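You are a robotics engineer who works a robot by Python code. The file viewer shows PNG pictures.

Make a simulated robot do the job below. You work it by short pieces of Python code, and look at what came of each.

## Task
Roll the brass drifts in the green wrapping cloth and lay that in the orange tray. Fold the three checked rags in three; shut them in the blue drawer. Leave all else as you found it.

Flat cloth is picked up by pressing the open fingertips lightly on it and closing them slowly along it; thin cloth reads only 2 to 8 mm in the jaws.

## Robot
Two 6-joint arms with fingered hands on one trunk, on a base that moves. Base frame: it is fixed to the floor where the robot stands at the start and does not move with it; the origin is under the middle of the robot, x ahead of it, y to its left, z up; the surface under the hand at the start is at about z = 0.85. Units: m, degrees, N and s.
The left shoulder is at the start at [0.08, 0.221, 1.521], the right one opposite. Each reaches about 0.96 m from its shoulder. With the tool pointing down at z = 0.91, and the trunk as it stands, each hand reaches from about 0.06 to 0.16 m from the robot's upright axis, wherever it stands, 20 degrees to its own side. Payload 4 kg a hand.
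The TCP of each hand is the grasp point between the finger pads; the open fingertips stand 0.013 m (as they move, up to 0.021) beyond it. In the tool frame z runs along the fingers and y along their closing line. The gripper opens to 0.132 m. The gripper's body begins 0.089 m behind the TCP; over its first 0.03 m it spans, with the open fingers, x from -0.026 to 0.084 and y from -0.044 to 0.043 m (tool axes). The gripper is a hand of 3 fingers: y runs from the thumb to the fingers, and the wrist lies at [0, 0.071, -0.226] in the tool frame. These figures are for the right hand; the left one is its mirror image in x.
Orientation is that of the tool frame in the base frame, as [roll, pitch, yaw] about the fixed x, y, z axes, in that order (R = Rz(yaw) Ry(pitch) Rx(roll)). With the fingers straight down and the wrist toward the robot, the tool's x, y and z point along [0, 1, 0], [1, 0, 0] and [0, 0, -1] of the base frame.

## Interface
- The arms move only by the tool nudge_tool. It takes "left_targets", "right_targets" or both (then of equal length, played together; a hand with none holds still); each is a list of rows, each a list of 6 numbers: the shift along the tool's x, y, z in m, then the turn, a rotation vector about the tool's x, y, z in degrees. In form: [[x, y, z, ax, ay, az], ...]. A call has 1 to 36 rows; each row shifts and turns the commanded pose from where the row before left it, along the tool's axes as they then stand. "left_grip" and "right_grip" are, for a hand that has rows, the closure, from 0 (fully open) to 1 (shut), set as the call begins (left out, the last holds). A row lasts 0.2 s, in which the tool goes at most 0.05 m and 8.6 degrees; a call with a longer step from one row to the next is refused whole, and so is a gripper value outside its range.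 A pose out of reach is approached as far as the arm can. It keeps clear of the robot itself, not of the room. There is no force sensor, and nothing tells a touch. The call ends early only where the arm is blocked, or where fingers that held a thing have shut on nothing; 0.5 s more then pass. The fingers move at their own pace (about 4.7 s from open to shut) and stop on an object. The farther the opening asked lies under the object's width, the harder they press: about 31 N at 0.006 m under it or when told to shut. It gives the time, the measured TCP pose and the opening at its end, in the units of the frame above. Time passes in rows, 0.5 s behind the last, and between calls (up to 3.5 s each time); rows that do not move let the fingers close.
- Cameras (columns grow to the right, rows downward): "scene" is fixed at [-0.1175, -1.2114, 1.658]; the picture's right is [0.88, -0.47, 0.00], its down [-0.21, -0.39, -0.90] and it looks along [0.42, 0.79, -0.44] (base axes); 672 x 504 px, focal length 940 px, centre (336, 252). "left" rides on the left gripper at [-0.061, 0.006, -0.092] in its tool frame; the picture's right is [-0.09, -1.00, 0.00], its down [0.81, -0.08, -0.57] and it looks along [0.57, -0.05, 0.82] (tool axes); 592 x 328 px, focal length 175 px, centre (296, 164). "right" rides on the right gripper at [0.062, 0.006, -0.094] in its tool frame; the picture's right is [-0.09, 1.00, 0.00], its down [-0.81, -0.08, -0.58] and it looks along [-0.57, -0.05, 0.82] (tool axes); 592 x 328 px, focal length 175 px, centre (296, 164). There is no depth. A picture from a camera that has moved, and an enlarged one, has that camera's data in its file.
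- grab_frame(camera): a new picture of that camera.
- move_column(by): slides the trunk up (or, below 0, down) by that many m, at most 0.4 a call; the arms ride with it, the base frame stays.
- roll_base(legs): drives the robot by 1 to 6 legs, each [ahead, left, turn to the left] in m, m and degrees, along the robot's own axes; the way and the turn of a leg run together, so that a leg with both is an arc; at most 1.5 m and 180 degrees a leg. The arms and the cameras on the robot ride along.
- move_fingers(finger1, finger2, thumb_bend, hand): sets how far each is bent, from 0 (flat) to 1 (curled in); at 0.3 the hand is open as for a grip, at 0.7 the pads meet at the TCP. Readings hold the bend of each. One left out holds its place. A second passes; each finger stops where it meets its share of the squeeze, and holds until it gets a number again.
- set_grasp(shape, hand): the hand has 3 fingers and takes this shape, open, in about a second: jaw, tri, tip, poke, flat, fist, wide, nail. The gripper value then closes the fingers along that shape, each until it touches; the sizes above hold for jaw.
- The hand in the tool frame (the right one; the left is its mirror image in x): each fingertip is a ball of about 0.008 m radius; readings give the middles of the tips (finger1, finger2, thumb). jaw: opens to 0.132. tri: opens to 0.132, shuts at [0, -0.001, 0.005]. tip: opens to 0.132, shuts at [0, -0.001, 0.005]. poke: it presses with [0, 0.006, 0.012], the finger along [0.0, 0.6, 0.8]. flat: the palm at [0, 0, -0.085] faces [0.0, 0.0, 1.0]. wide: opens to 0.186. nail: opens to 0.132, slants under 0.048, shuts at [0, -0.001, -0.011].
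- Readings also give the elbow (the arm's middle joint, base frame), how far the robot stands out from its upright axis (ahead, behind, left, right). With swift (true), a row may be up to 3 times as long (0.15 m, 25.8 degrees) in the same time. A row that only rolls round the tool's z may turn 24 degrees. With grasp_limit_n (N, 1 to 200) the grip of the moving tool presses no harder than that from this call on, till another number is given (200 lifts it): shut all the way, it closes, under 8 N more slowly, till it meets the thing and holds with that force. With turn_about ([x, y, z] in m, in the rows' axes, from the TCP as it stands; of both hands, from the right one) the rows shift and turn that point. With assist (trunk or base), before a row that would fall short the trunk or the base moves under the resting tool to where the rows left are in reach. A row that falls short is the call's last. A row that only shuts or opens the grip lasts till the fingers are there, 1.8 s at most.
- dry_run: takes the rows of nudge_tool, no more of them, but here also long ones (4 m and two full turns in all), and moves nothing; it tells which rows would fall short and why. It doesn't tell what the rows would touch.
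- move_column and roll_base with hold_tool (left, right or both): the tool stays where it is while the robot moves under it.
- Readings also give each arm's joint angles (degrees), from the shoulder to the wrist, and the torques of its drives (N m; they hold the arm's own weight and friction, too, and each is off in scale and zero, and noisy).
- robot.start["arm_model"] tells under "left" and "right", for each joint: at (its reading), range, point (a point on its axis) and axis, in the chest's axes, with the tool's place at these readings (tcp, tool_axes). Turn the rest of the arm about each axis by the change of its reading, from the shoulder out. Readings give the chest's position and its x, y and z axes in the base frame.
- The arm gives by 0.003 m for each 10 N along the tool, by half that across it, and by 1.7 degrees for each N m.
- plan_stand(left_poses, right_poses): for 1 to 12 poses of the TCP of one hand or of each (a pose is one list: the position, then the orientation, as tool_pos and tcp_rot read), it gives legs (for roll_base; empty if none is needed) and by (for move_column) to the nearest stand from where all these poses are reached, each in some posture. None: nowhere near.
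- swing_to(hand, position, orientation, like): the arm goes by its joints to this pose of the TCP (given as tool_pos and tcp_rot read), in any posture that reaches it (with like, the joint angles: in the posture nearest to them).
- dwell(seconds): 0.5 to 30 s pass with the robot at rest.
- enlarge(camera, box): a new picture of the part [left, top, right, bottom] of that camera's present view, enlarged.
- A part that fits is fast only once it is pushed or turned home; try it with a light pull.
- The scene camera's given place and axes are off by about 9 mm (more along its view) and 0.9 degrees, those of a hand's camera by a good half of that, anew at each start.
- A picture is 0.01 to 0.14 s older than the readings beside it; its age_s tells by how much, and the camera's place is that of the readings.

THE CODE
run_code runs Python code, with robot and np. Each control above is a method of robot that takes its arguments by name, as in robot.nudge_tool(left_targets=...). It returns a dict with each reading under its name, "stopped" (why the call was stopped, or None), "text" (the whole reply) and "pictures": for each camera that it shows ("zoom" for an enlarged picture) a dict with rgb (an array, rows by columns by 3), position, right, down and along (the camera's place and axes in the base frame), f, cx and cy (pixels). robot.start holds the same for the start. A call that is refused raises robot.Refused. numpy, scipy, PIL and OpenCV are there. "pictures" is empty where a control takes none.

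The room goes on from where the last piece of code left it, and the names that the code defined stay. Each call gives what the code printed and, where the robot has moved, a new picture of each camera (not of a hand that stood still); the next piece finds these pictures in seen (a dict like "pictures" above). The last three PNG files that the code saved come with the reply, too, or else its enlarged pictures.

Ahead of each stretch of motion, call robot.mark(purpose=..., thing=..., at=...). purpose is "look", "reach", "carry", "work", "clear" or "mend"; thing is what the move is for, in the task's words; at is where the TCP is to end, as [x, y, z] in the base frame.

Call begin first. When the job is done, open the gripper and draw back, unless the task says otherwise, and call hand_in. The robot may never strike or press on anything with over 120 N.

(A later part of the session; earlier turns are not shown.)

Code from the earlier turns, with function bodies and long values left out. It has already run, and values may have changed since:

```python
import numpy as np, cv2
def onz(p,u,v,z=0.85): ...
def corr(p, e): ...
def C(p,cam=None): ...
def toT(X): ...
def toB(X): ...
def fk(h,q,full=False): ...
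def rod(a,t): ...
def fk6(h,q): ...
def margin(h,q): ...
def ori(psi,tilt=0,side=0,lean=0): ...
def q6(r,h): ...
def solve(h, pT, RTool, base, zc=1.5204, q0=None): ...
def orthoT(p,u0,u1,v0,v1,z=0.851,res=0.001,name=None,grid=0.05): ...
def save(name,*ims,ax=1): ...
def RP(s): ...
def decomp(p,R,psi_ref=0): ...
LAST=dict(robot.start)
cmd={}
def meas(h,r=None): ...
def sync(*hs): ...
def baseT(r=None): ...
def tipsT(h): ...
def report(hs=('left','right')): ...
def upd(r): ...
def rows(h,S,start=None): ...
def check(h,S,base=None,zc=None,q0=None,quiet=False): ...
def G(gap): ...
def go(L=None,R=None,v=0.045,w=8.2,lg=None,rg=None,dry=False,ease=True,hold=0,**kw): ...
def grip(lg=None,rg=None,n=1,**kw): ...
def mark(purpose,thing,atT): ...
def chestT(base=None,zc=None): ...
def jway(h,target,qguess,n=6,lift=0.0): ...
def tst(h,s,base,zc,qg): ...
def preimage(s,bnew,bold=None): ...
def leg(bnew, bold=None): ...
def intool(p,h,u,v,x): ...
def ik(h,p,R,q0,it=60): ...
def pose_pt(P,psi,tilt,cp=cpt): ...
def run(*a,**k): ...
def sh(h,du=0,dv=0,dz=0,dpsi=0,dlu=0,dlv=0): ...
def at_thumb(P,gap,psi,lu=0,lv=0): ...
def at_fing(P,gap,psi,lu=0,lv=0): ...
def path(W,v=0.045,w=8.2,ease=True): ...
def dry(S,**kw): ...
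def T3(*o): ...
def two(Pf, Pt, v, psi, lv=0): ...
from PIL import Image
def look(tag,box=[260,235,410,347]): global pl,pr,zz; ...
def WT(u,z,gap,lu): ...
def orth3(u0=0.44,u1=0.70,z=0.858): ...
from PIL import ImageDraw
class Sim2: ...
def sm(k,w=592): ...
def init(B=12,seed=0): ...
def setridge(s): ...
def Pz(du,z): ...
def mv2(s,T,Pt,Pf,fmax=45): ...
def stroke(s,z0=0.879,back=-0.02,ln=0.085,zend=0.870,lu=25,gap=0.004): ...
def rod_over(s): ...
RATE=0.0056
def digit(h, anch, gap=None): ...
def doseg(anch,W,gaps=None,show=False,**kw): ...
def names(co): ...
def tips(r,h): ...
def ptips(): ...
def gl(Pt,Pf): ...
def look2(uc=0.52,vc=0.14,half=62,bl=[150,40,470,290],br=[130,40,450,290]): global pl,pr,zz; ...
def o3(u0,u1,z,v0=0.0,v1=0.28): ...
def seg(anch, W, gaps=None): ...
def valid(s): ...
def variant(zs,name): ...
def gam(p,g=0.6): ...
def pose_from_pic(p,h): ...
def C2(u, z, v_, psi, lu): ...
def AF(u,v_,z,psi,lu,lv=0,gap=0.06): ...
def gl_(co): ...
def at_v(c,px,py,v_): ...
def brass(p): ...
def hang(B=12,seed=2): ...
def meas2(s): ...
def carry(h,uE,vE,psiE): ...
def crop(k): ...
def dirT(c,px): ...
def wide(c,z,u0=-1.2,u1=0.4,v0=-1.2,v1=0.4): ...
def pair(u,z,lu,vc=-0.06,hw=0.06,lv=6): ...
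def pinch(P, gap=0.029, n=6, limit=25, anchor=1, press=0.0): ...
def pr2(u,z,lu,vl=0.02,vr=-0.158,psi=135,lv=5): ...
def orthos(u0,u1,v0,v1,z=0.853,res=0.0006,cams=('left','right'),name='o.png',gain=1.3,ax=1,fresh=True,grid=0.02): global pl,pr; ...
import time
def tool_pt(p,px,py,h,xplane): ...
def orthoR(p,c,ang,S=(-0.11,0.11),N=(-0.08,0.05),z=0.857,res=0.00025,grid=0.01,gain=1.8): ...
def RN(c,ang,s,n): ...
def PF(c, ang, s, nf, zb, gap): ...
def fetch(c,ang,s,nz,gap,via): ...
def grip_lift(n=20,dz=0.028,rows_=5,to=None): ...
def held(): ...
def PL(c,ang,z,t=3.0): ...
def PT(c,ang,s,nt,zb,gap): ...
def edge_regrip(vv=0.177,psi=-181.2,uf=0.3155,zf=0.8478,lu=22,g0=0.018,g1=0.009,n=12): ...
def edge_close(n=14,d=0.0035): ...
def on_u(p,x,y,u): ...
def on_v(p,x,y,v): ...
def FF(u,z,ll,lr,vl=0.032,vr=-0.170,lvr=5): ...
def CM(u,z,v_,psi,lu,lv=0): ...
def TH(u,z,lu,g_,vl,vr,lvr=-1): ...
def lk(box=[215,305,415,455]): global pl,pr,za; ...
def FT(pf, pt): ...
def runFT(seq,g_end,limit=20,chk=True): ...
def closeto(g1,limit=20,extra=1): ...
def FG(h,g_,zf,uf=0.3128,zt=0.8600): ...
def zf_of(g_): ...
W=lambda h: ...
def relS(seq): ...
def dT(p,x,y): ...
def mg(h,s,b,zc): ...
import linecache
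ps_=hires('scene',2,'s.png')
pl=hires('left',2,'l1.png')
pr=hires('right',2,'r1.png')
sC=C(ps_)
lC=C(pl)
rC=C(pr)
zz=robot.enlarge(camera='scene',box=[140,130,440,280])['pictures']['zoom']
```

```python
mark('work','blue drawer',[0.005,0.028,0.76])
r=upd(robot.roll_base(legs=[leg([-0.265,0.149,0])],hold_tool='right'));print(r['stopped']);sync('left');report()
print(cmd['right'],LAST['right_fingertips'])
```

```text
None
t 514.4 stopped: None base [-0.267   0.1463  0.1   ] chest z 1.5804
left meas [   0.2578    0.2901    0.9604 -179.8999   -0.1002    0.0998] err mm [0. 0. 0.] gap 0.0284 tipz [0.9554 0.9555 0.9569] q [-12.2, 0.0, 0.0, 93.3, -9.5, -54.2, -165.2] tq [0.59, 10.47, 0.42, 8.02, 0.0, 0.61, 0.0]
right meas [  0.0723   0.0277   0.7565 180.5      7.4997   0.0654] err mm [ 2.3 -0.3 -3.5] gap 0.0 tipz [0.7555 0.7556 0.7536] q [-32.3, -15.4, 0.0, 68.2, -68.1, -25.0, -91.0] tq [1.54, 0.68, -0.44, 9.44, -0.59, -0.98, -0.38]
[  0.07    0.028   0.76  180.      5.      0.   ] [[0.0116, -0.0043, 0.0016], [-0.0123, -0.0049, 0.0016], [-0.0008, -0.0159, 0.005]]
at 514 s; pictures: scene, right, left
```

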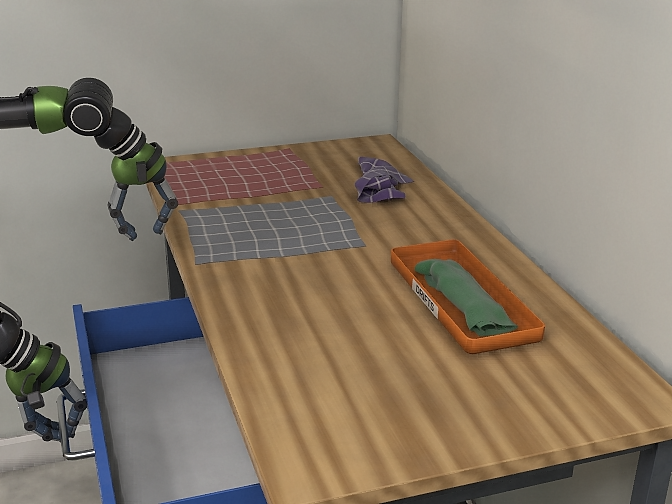

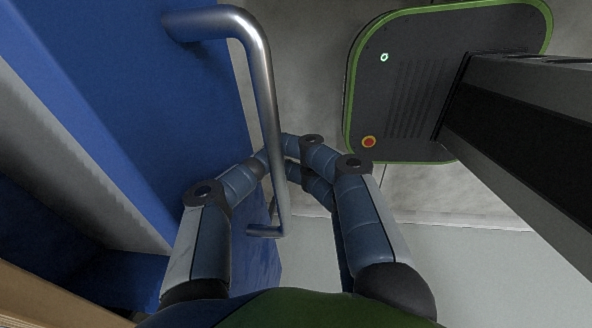

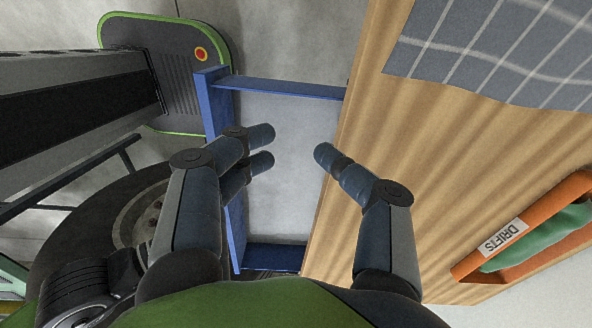

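```python
mark('work','blue drawer',[0.012,0.028,0.757])
r=go(R=[[0.058,0.028,0.758,180,18,0],[0.037,0.028,0.757,180,27,0]],v=0.012,w=5);report(('right',));print(LAST['right_fingertips'])
za=robot.enlarge(camera='scene',box=[0,290,200,440])['pictures']['zoom'];Image.fromarray(za['rgb']).save('b.png')
```

```text
t 516.1 stopped: None base [-0.2668  0.1462  0.1   ] chest z 1.5805
right meas [  0.043    0.028    0.7509 180.3477  29.2981   0.3868] err mm [ 6.   0.  -6.1] gap 0.0013 tipz [0.7535 0.7538 0.7534] q [-61.1, -15.4, 0.0, 52.5, -100.6, -56.3, -39.1] tq [-1.49, -3.79, -0.38, 2.23, 0.09, 0.24, 0.14]
[[0.0119, -0.0053, -0.0001], [-0.0118, -0.0065, 0.0004], [-0.0005, -0.0088, 0.0021]]
at 516 s; pictures: scene, right, b.png
```

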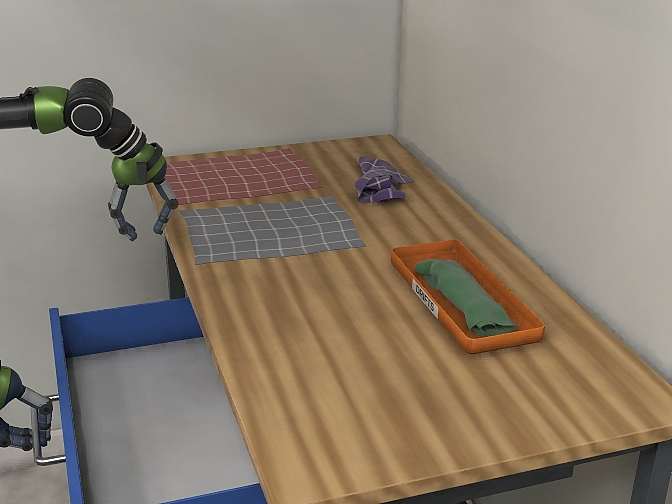

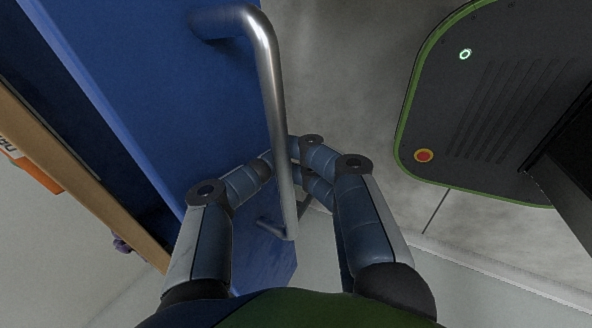

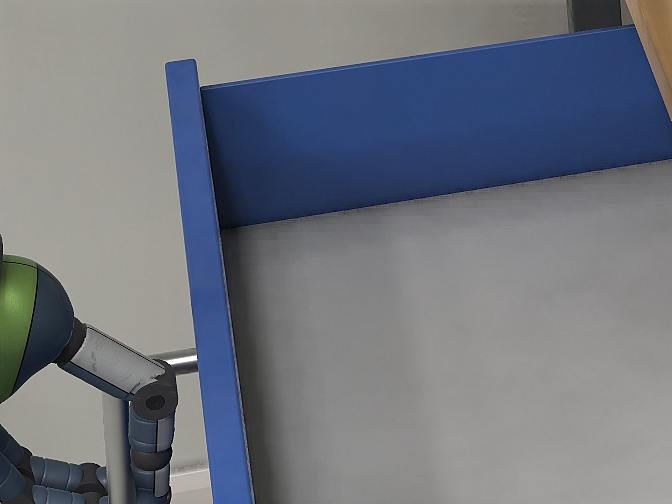

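```python
print(on_v(C(za,'scene'),166,63,0.313),on_v(C(za,'scene'),202,89,0.2976),on_v(C(za,'scene'),221,229,0.294))
r=go(R=[[0.010,0.028,0.752,180,30,0]],v=0.010,w=5);report(('right',));print(LAST['right_fingertips'])
za=robot.enlarge(camera='scene',box=[0,290,200,440])['pictures']['zoom'];Image.fromarray(za['rgb']).save('b.png')
```

```text
[0.0823 0.313  0.8157] [0.0985 0.2976 0.8057] [0.0983 0.294  0.7203]
t 517.3 stopped: None base [-0.2668  0.1462  0.1   ] chest z 1.5806
right meas [  0.0158   0.0283   0.747  180.3     32.3996   0.1696] err mm [ 5.8  0.3 -5. ] gap 0.0011 tipz [0.7503 0.7501 0.7499] q [-79.0, -13.7, 0.0, 46.7, -89.4, -69.5, -34.8] tq [-0.67, -1.7, 0.18, -0.24, 1.3, 1.03, -0.05]
[[0.0121, -0.0062, 0.0], [-0.0119, -0.0055, -0.0002], [-0.0005, -0.0088, 0.0021]]
at 517 s; pictures: scene, right, b.png
```

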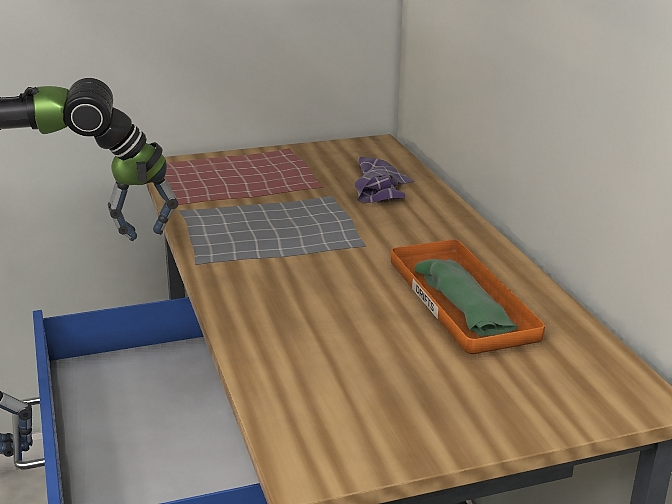

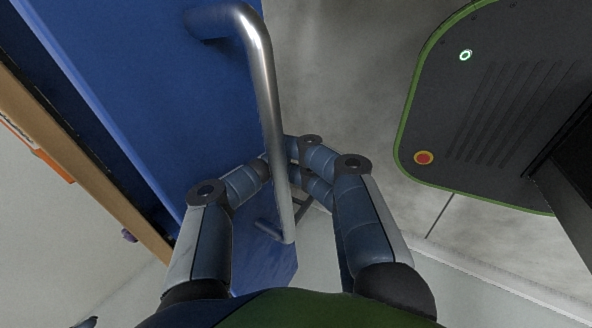

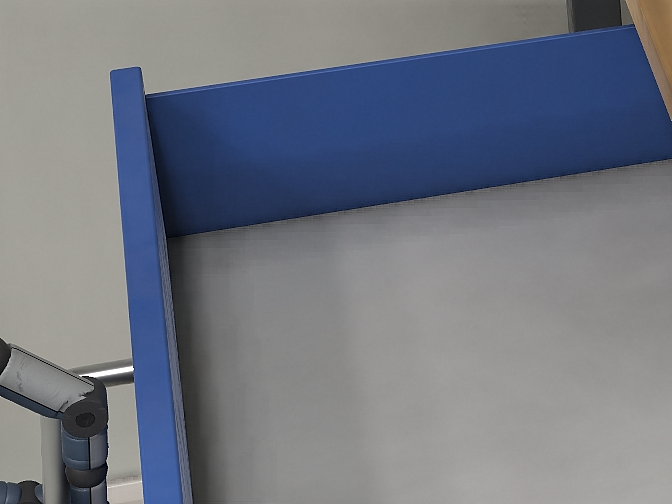

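```python
print(on_v(C(za,'scene'),111,71,0.313),on_v(C(za,'scene'),146,96,0.2976),on_v(C(za,'scene'),167,238,0.294))
ks=sorted([k for k in linecache.cache if k.startswith('code') and k[4:].isdigit()],key=lambda k:int(k[4:]))
hit=[k for k in ks if 'pinch(' in ''.join(linecache.cache[k][2])]
print(hit)
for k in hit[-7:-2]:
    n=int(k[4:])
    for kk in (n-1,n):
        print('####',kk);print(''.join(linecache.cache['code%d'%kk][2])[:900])
```

```text
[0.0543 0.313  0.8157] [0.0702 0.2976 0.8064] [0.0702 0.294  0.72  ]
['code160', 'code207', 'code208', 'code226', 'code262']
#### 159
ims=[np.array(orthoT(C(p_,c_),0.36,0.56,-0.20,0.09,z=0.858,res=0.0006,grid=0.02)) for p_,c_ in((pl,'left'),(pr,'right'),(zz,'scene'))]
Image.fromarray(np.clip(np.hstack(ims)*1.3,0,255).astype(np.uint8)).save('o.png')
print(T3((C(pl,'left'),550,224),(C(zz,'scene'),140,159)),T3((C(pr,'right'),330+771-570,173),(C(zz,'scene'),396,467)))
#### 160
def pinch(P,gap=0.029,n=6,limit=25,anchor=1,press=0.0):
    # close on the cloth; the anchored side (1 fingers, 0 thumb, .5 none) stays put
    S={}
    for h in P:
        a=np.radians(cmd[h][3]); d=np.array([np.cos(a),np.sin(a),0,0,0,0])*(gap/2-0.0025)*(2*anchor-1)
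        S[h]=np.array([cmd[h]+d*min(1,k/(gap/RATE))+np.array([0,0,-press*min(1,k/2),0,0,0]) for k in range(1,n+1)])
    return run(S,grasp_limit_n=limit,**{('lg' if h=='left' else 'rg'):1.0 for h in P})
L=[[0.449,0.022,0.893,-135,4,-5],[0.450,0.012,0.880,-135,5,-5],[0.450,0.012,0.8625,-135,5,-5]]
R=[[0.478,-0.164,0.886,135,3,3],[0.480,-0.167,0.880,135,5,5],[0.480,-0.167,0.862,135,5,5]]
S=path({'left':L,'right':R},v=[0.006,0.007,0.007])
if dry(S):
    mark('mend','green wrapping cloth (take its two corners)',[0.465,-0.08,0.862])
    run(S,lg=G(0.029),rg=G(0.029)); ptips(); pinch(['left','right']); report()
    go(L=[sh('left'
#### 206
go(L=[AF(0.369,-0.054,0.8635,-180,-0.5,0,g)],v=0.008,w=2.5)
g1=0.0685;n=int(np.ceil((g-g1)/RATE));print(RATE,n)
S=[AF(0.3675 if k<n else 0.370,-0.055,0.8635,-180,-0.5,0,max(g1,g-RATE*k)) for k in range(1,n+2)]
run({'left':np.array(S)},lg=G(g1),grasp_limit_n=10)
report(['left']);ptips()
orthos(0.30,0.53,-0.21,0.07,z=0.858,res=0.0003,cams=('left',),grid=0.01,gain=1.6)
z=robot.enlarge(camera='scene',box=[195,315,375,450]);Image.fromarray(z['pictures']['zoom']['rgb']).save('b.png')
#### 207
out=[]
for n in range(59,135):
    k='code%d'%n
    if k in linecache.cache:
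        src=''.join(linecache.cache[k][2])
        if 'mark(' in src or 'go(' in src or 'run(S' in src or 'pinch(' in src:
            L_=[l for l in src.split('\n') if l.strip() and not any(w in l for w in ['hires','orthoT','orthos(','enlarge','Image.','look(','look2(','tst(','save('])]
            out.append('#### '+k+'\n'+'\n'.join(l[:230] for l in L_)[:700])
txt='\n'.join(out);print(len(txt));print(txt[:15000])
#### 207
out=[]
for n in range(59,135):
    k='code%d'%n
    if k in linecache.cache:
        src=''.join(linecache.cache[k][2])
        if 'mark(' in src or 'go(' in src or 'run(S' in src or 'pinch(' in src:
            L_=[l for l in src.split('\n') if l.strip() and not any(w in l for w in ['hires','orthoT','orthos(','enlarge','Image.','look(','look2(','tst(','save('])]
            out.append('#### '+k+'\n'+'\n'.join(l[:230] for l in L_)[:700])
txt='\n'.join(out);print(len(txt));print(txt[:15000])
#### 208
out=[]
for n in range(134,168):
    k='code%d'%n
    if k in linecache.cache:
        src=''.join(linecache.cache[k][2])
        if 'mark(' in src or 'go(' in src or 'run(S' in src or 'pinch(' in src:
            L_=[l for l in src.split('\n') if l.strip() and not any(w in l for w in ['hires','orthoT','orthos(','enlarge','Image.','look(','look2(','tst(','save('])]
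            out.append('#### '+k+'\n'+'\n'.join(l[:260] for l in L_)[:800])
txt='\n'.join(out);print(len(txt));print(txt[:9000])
at 517 s; pictures: none, as the robot has not moved
```

```python
class Acc:
    def __init__(s,nl=12,Lt=0.33,held=2,B=8,seed=0,x0=0.0,h0=0.30,kb=None):
        rg=np.random.default_rng(seed);s.B=B;s.l=Lt/nl;s.N=N=nl+1-held;s.held=held
        s.X=np.zeros((B,N,2));s.X[...,0]=x0;s.X[...,1]=h0-s.l*np.arange(N)[::-1];s.V=np.zeros_like(s.X)
        s.m=0.003;s.rc=0.0017;s.mu=rg.uniform(0.35,0.9,B);s.muc=rg.uniform(0.4,0.9,B)
        # bending: stiffness given as bending length
        s.bl=np.geomspace(0.004,0.020,B) if kb is None else np.full(B,kb);s.kb=s.m*9.81/s.l*s.bl**3/s.l
        pr=np.array([(i,k) for i in range(N) for k in range(N-1) if i not in(k,k+1)]);s.i,s.a=pr.T;s.b=s.a+1
        I=np.eye(N);s.Mi,s.Ma,s.Mb=I[s.i],I[s.a],I[s.b];s.xt=np.zeros((B,len(pr)));s.xg=np.zeros((B,N));s.dt=2e-4;s.fr=[];s.P=np.array([x0,h0])
    def move(s,P1,T,rec=True):
        n=int(T/s.dt);dt=s.dt;P0=s.P.copy();P1=np.array(P1,float);X,V=s.X,s.V;N=s.N
        for t in range(n):
            A=X[:,s.a];D=X[:,s.b]-A;Q=X[:,s.i]-A
            w=np.clip((Q*D).sum(2)/(D*D).sum(2),0,1);r=Q-w[...,None]*D;d=np.sqrt((r*r).sum(2))+1e-9;nn=r/d[...,None];pen=2*s.rc-d
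            vr=V[:,s.i]-V[:,s.a]*(1-w[...,None])-V[:,s.b]*w[...,None]
            fn=np.maximum(1500*pen-1.0*(vr*nn).sum(2),0)*(pen>0);tt=np.stack([-nn[...,1],nn[...,0]],2);vt=(vr*tt).sum(2)
            lim=s.muc[:,None]*fn;s.xt=np.clip(s.xt+vt*dt,-lim/600,lim/600);ft=np.clip(-600*s.xt-0.3*vt,-lim,lim)
            f=nn*fn[...,None]+tt*ft[...,None];fw=f*w[...,None];F=s.Mi.T@f-s.Ma.T@(f-fw)-s.Mb.T@fw
            e=X[:,1:]-X[:,:-1];l=np.sqrt((e*e).sum(2));e=e/l[...,None];fs=(8000*(l-s.l)+2*((V[:,1:]-V[:,:-1])*e).sum(2))[...,None]*e
            F[:,:-1]+=fs;F[:,1:]-=fs
            an=np.arctan2(e[:,:-1,0]*e[:,1:,1]-e[:,:-1,1]*e[:,1:,0],(e[:,:-1]*e[:,1:]).sum(2));M=(s.kb[:,None]*an/s.l)[...,None];pn=np.stack([-e[...,1],e[...,0]],2)
            f1=-M*pn[:,:-1];f2=-M*pn[:,1:];F[:,:-2]+=f1;F[:,2:]+=f2;F[:,1:-1]-=f1+f2
            pg=s.rc-X[...,1];gn=np.maximum(3000*pg-2*V[...,1],0)*(pg>0);lg=s.mu[:,None]*gn;s.xg=np.clip(s.xg+V[...,0]*dt,-lg/1000,lg/1000)
            F[...,0]+=np.clip(-1000*s.xg-0.5*V[...,0],-lg,lg);F[...,1]+=gn-9.81*s.m*np.r_[0.5,np.ones(N-1)]
            V+=dt*(F/s.m-4*V);V[:,-1]=(P1-P0)/T;X+=dt*V
        s.P=P1
        if rec:s.fr.append(X.copy())
    def draw(s,name,x0=-0.16,x1=0.05,h=0.13,sc=900):
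        Wd=int((x1-x0)*sc);Hh=int(h*sc);im=Image.new('RGB',(2*Wd*s.B,2*Hh*len(s.fr)),'white');dr=ImageDraw.Draw(im)
        for j,X in enumerate(s.fr):
            for b in range(s.B):
                Y=X[b][X[b,:,1]<h];p=np.stack([(Y[:,0]-x0)*sc+b*Wd,(j+1)*Hh-4-Y[:,1]*sc],1)*2
                for xx in (0,-0.11): dr.line([(2*((xx-x0)*sc+b*Wd),2*j*Hh+20),(2*((xx-x0)*sc+b*Wd),2*(j+1)*Hh)],fill=(220,220,220))
                if len(p)>1: dr.line([tuple(x) for x in p],fill=(0,100,160),width=4)
                for k,q in enumerate(p): dr.ellipse([*(q-4),*(q+4)],fill='red' if k%4==0 else 'black')
        im.resize((im.width//2,im.height//2),Image.LANCZOS).save(name)
t0=time.time()
A_=Acc(h0=0.285)
for P,T in [((-0.01,0.272),0.4),((-0.04,0.25),0.4),((-0.125,0.167),0.9),((-0.085,0.165),0.4),((-0.05,0.135),0.4),((0.01,0.064),0.8),((-0.025,0.056),0.4),((-0.055,0.014),0.6)]: A_.move(P,T)
A_.draw('a.png');print(time.time()-t0)
```

```text
5.682865381240845
at 517 s; pictures: a.png
```

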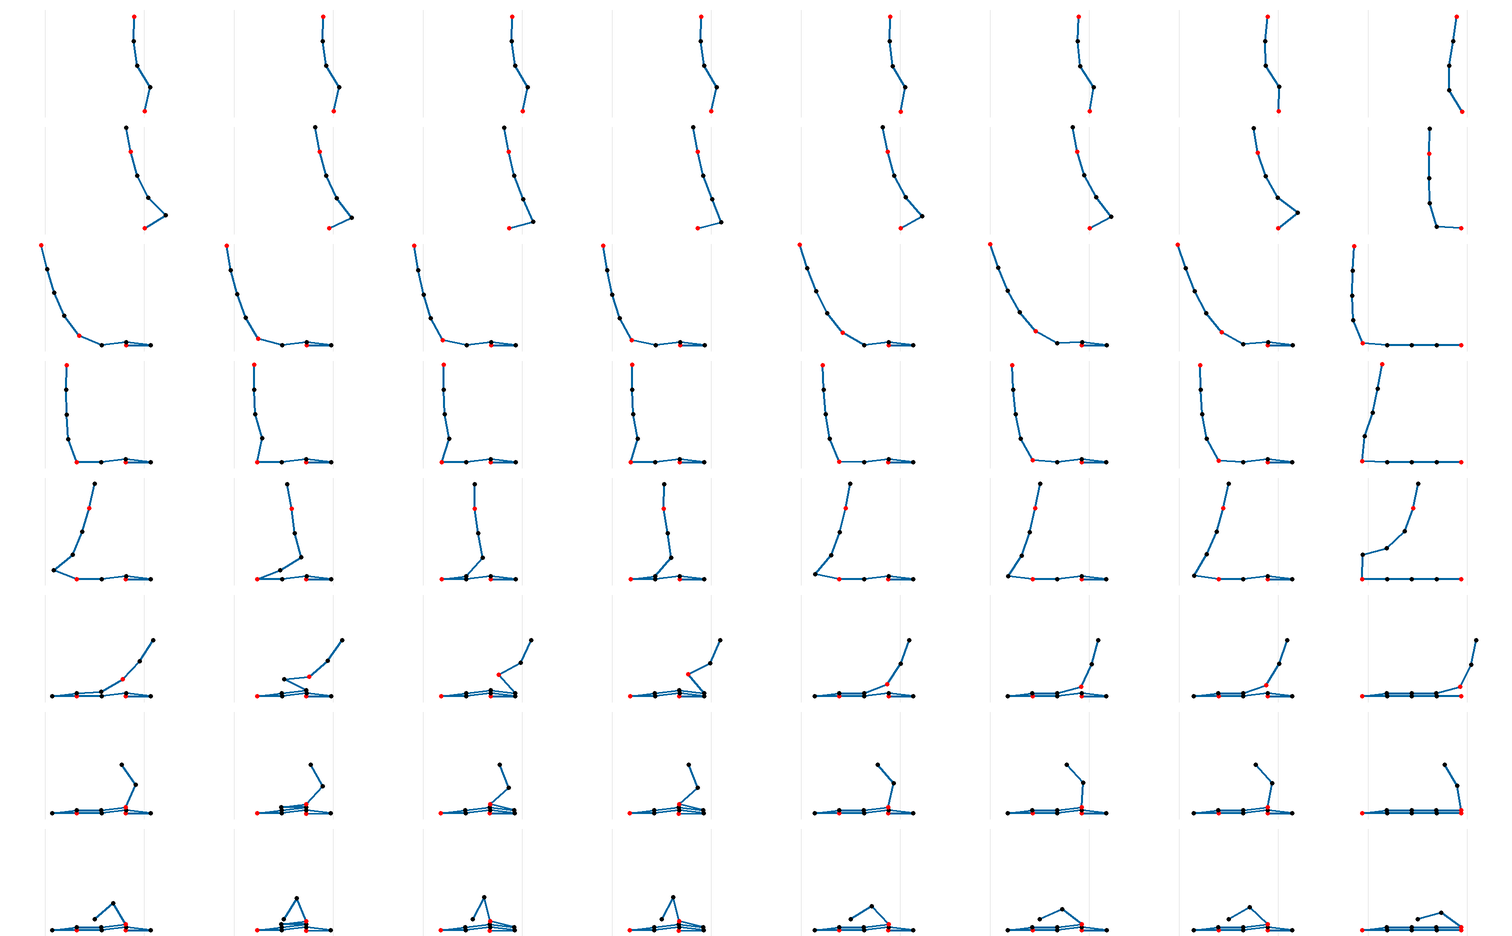

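```python
t0=time.time()
WP=[((0.02,0.274),0.4),((-0.02,0.266),0.5),((-0.06,0.243),0.5),((-0.145,0.164),1.0),((-0.11,0.166),0.4),((-0.065,0.157),0.5),((-0.025,0.125),0.5),((0.022,0.056),0.8),((0.0,0.060),0.3),((-0.028,0.052),0.3),((-0.048,0.032),0.3),((-0.055,0.012),0.3)]
ims=[]
for dh in (-0.005,0,0.005):
    A_=Acc(h0=0.285,x0=0.045,B=7,seed=1)
    for i,(P,T) in enumerate(WP): A_.move(np.array(P)+[0,dh],T,rec=i in(3,7,11))
    A_.draw('a.png',h=0.09);ims.append(np.array(Image.open('a.png')))
Image.fromarray(np.vstack(ims)).save('a.png');print(time.time()-t0)
```

```text
20.856357097625732
at 517 s; pictures: a.png
```

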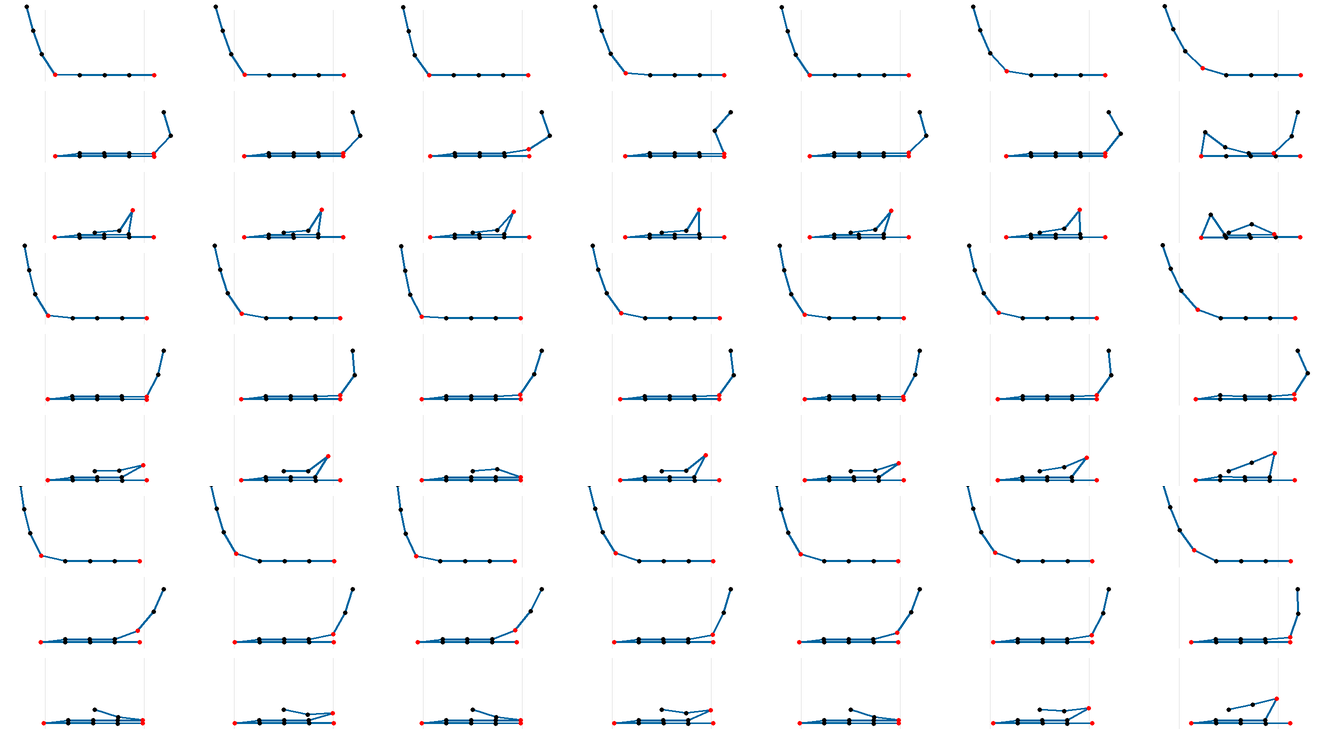

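```python
qL=[-12,0,93,-10,-54,-165];qR=[-20,0,90,-30,-50,-120]
for bu in (-0.20,-0.23):
    print('base u',bu)
    for nm,u,z,lu in [('pinch',0.388,0.862,0),('lift',0.40,1.02,10),('lift',0.30,1.17,15),('start',0.295,1.02,10),('s1',0.105,0.897,10),('s2',0.272,0.79,15),('end',0.195,0.745,5)]:
        print(nm,tst('left',[u,0.25,z,-180,lu,0],(bu,0.155,0),1.58,qL),mg('right',[u,0.06,z,180,lu,0],(bu,0.155,0),1.58))
```

```text
base u -0.2
pinch (19, [-16, 16, 56, -18, -35, -153]) (20, [-16, 16, 55, -18, -34, -152])
lift (14, [-17, 7, 92, -17, -52, -158]) (13, [-17, 7, 92, -16, -52, -159])
lift (12, [-23, -3, 129, -20, -74, -160]) (11, [-23, -3, 128, -20, -74, -161])
start (19, [-23, -8, 109, -21, -56, -153]) (19, [-22, -8, 109, -21, -55, -153])
s1 (37, [-48, -29, 105, -49, -49, -107]) (37, [-47, -29, 104, -49, -48, -108])
s2 (59, [-26, -3, 61, -73, -22, -93]) (59, [-25, -3, 61, -74, -21, -92])
end (56, [-30, -5, 58, -60, -24, -100]) (55, [-29, -4, 57, -61, -23, -99])
base u -0.23
pinch (20, [-15, 22, 47, -19, -32, -152]) (20, [-15, 23, 46, -19, -31, -152])
lift (13, [-16, 12, 87, -16, -51, -159]) (13, [-16, 12, 86, -16, -50, -159])
lift (10, [-21, 1, 124, -18, -73, -162]) (10, [-21, 1, 124, -18, -73, -162])
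start (17, [-21, -4, 105, -19, -55, -155]) (17, [-21, -3, 104, -19, -55, -155])
s1 (40, [-41, -26, 103, -46, -45, -115]) (40, [-41, -26, 102, -45, -44, -115])
s2 (54, [-23, 2, 56, -74, -20, -93]) (54, [-23, 2, 56, -75, -19, -92])
end (51, [-27, -1, 53, -60, -21, -102]) (50, [-26, 0, 52, -61, -21, -101])
at 517 s; pictures: none, as the robot has not moved
```

```python
mark('clear','blue drawer',[0.0,0.028,0.80])
S={'right':np.array([sh('right',du=0.0005*k,dz=0.0008*k,dlu=0.5*k) for k in range(1,6)])}
run(S,rg=G(0.029));report(('right',));print(tipsT('right'))
go(R=[sh('right',dz=0.022,du=-0.001),[-0.002,0.028,0.815,180,32,0]],v=[0.008,0.015]);report(('right',))
za=robot.enlarge(camera='scene',box=[0,290,200,440])['pictures']['zoom'];Image.fromarray(za['rgb']).save('b.png')
```

```text
t 518.7 stopped: None base [-0.2668  0.1462  0.1   ] chest z 1.5805
right meas [  0.0146   0.0274   0.7499 180.4369  34.9972   0.4799] err mm [ 2.1 -0.6 -6.1] gap 0.0276 tipz [0.7324 0.7333 0.7595] q [-82.7, -12.7, 0.0, 43.9, -88.6, -73.4, -32.2] tq [0.43, 1.49, -0.29, 1.8, -0.39, -0.81, 0.02]
[[-0.0002  0.0149  0.7324]
 [-0.0007  0.0396  0.7333]
 [ 0.0372  0.0272  0.7595]]
t 520.7 stopped: None base [-0.2668  0.1462  0.1   ] chest z 1.5805
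right meas [ -0.0021   0.0268   0.8079 180.4625  34.7004   0.0673] err mm [-0.1 -1.2 -7.1] gap 0.0276 tipz [0.7906 0.7913 0.8174] q [-92.0, -23.6, 0.0, 68.6, -77.8, -80.6, -46.1] tq [0.08, -2.49, -0.02, 3.95, -0.7, -0.73, 0.17]
at 521 s; pictures: scene, right, b.png
```

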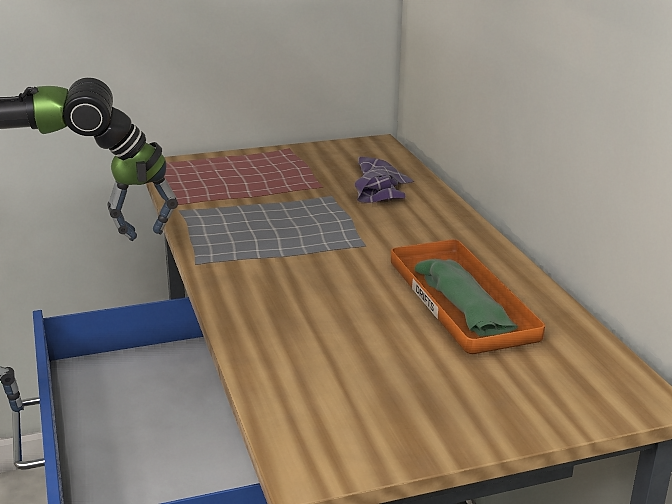

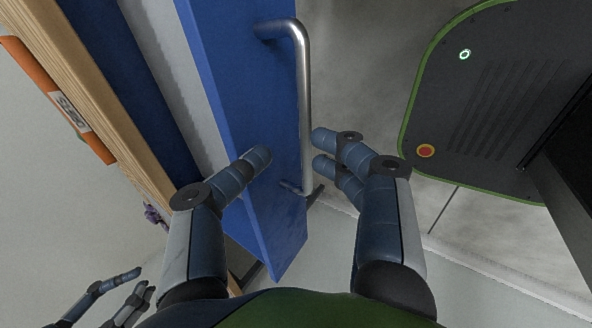

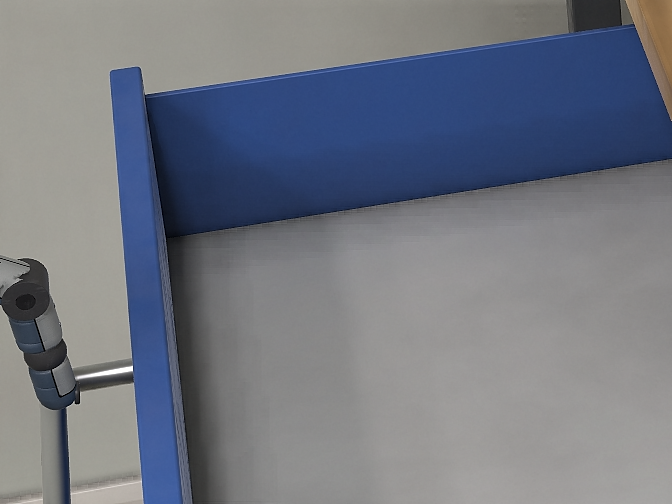

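```python
sync()
mark('reach','grey checked rag',[0.385,0.46,0.93])
S=path({'right':[[0.012,0.030,0.865,180,26,0],[0.12,0.040,0.93,180,12,0],[0.30,0.052,0.945,180,0,0]],
        'left':[[0.262,0.283,0.958,-180,0,0],[0.275,0.268,0.953,-180,0,0],[0.30,0.247,0.945,-180,0,0]]})
if dry(S):
    run(S)
    r=upd(robot.roll_base(legs=[leg([-0.20,0.46,0])]));print(r['stopped']);sync();report()
```

```text
right n 10 margins [20, 34, 33, 37, 41, 31, 23, 18, 15, 14] qend [ -17.    9.   80.  -14.  -51. -158.] max dq [18.  7. 14. 15. 14. 21.] elbow/wrist max u,v [-0.09 -0.05  0.23  0.05]
left n 10 margins [7, 8, 8, 9, 10, 11, 11, 12, 13, 13] qend [ -16.    8.   81.  -13.  -51. -159.] max dq [1. 1. 2. 1. 0. 1.] elbow/wrist max u,v [-0.1   0.36  0.23  0.29]
every row is in reach
None
t 526.1 stopped: None base [-0.2038  0.4596  0.5   ] chest z 1.5805
left meas [   0.3652    0.5647    0.9447 -179.7      -0.1      -0.0005] err mm [0. 0. 0.] gap 0.0284 tipz [0.9396 0.9398 0.9412] q [-16.5, 8.2, 0.0, 81.0, -13.5, -51.0, -158.8] tq [0.27, 12.18, 0.05, 8.4, 0.0, 0.52, 0.01]
right meas [  0.3661   0.3695   0.9445 180.3003  -0.3005   0.0984] err mm [0. 0. 0.] gap 0.0276 tipz [0.9389 0.9397 0.9393] q [-16.5, 8.2, 0.0, 81.0, -13.5, -51.2, -158.3] tq [0.49, 15.49, 0.43, 8.21, -0.17, 0.39, 0.1]
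at 526 s; pictures: scene, right, left
```

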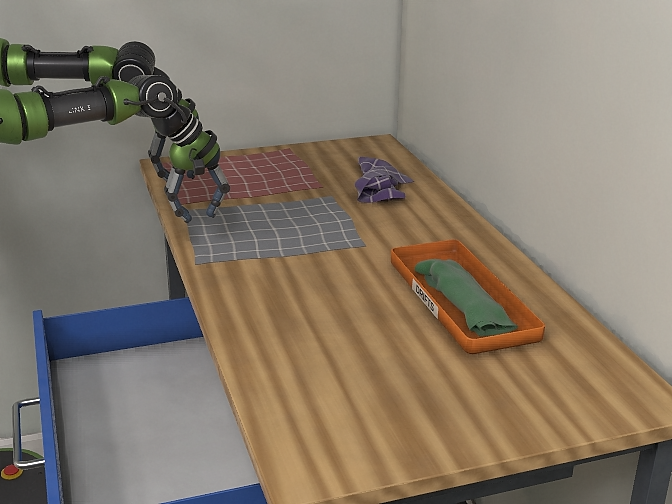

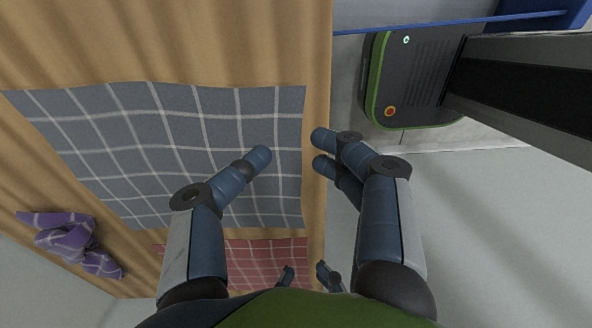

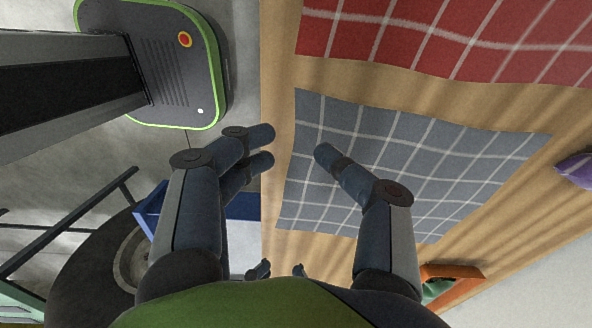

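```python
orthos(0.31,0.72,0.29,0.66,z=0.8525,res=0.0005,grid=0.02,gain=1.5)
```

```text
at 526 s; pictures: o.png
```

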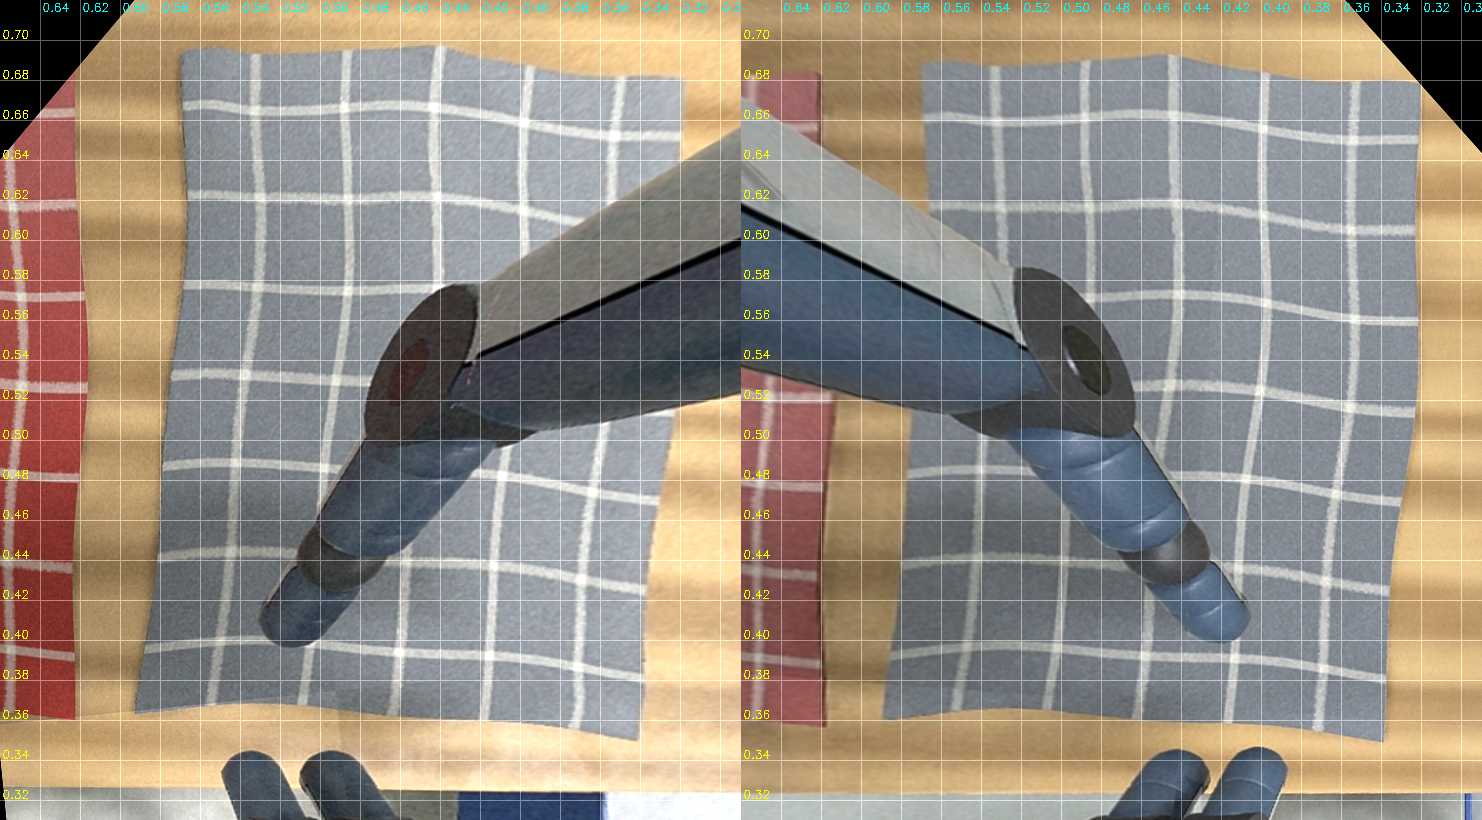

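```python
mark('reach','grey checked rag',[0.39,0.465,0.863])
L=[[0.390,0.563,0.895,-183,0,0],[0.3945,0.5625,0.876,-183,0,0],[0.3945,0.5625,0.8628,-183,0,0]]
R=[[0.381,0.366,0.895,177,0,0],[0.3845,0.365,0.876,177,0,0],[0.3845,0.365,0.8628,177,0,0]]
S=path({'left':L,'right':R},v=[0.03,0.014,0.007])
if dry(S):
    run(S);report()
    pinch(['left','right'],n=7,anchor=0.5);report();ptips()
    lk([140,150,380,330])
```

```text
left n 7 margins [12, 10, 10, 11, 11, 12, 12] qend [ -15.   18.   54.  -13.  -33. -160.] max dq [1. 3. 7. 1. 5. 2.] elbow/wrist max u,v [0.02 0.65 0.33 0.57]
right n 7 margins [16, 19, 22, 23, 24, 24, 25] qend [ -16.   16.   56.  -21.  -36. -147.] max dq [0. 2. 6. 3. 4. 4.] elbow/wrist max u,v [0.02 0.28 0.32 0.37]
every row is in reach
t 528.0 stopped: None base [-0.2038  0.4593  0.5   ] chest z 1.5807
left meas [   0.3943    0.5616    0.865  -182.9      -0.        0.    ] err mm [-0.2 -0.9  2.2] gap 0.0289 tipz [0.8599 0.8601 0.8615] q [-15.2, 17.3, 0.0, 54.5, -14.0, -33.1, -159.1] tq [0.97, 13.33, 0.13, 5.99, 0.13, 0.44, -0.05]
right meas [  0.3847   0.3637   0.8653 176.9002   0.1943  -0.1107] err mm [ 0.2 -1.3  2.5] gap 0.0292 tipz [0.8595 0.8603 0.8617] q [-15.9, 15.1, 0.0, 57.7, -21.6, -36.1, -147.2] tq [0.62, 15.73, 0.15, 3.95, 0.14, 0.37, 0.16]
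t 531.5 stopped: None base [-0.2038  0.4593  0.5   ] chest z 1.5806
left meas [   0.395     0.5614    0.8657 -182.8       0.0999   -0.0049] err mm [ 0.5 -1.1  2.9] gap 0.0 tipz [0.859  0.8594 0.8607] q [-15.3, 17.3, 0.0, 54.7, -14.1, -33.2, -159.0] tq [0.95, 12.02, 0.23, 5.28, -0.08, 0.35, -0.06]
right meas [  0.3852   0.3645   0.8652 176.8998   0.2051   0.089 ] err mm [ 0.7 -0.5  2.4] gap 0.0 tipz [0.8603 0.8603 0.8605] q [-15.9, 15.2, 0.0, 57.7, -21.4, -36.1, -147.3] tq [1.45, 14.49, -0.21, 5.51, -0.36, -0.03, 0.01]
left fingers [0.3867 0.562  0.8592] thumb [0.4018 0.561  0.8607]
right fingers [0.3798 0.3649 0.8603] thumb [0.3944 0.364  0.8605]
at 532 s; pictures: scene, right, left, l.png, b.png
```

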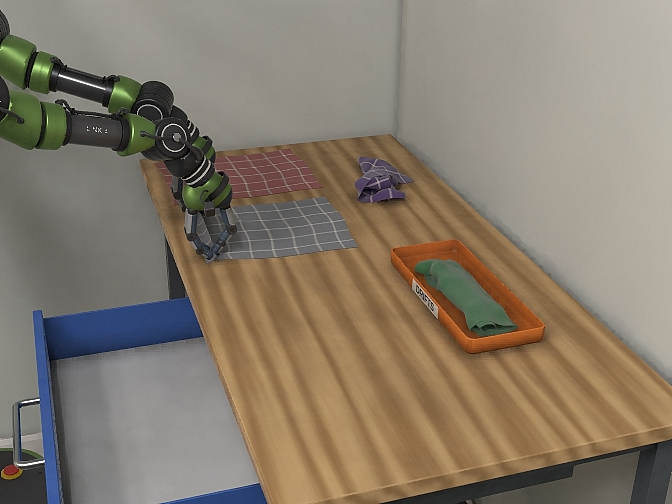

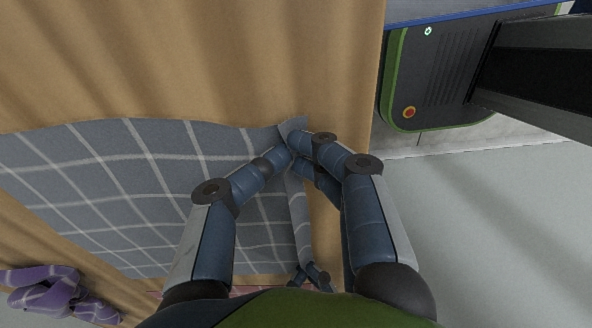

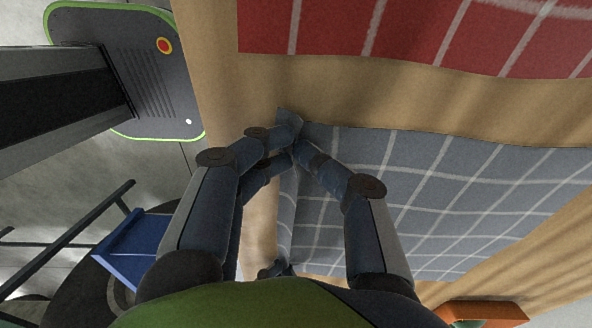

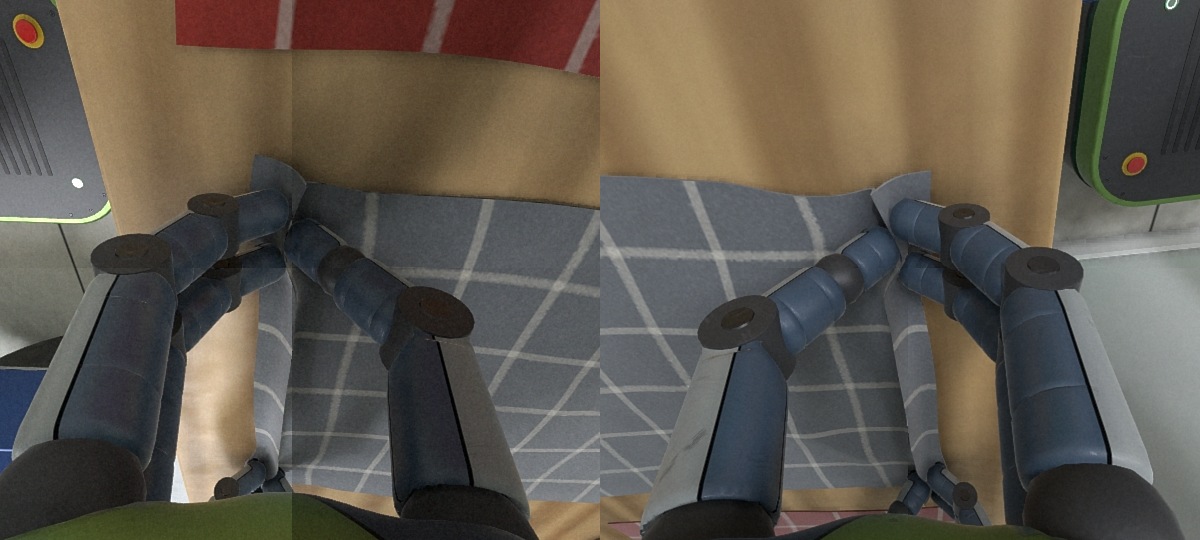

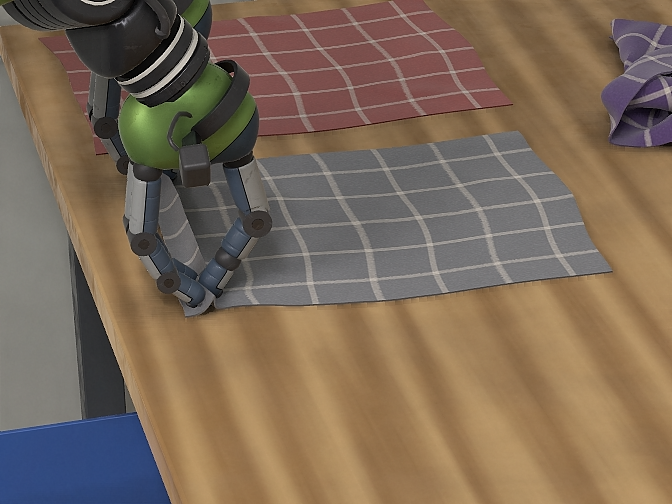

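```python
mark('carry','grey checked rag',[0.29,0.465,1.15])
L=[[0.3945,0.5612,0.872,-183,0,0],[0.393,0.5605,0.90,-182,1,0],[0.385,0.5605,0.95,-181,3,0]]
R=[[0.3845,0.3660,0.872,177,0,0],[0.385,0.3665,0.90,178,1,0],[0.383,0.3665,0.95,179,3,0]]
go(L=L,R=R,v=[0.006,0.014,0.025]);report();lk([100,110,380,320])
```

```text
t 533.6 stopped: None base [-0.2038  0.4593  0.5   ] chest z 1.5805
left meas [   0.3849    0.559     0.9506 -180.9973    3.0978   -0.154 ] err mm [-0.1 -1.5  0.6] gap 0.0 tipz [0.9441 0.9438 0.946 ] q [-16.5, 9.3, 0.0, 79.8, -13.9, -47.7, -159.4] tq [1.48, 12.35, 0.18, 8.24, -0.49, 0.4, -0.19]
right meas [  0.3833   0.3654   0.9498 178.8948   3.0033   0.1422] err mm [ 0.3 -1.1 -0.2] gap 0.0 tipz [0.9446 0.9449 0.9461] q [-16.3, 8.7, 0.0, 80.4, -16.1, -48.5, -155.8] tq [1.52, 16.26, 0.08, 7.75, -0.61, 0.29, -0.05]
at 534 s; pictures: scene, right, left, l.png, b.png
```

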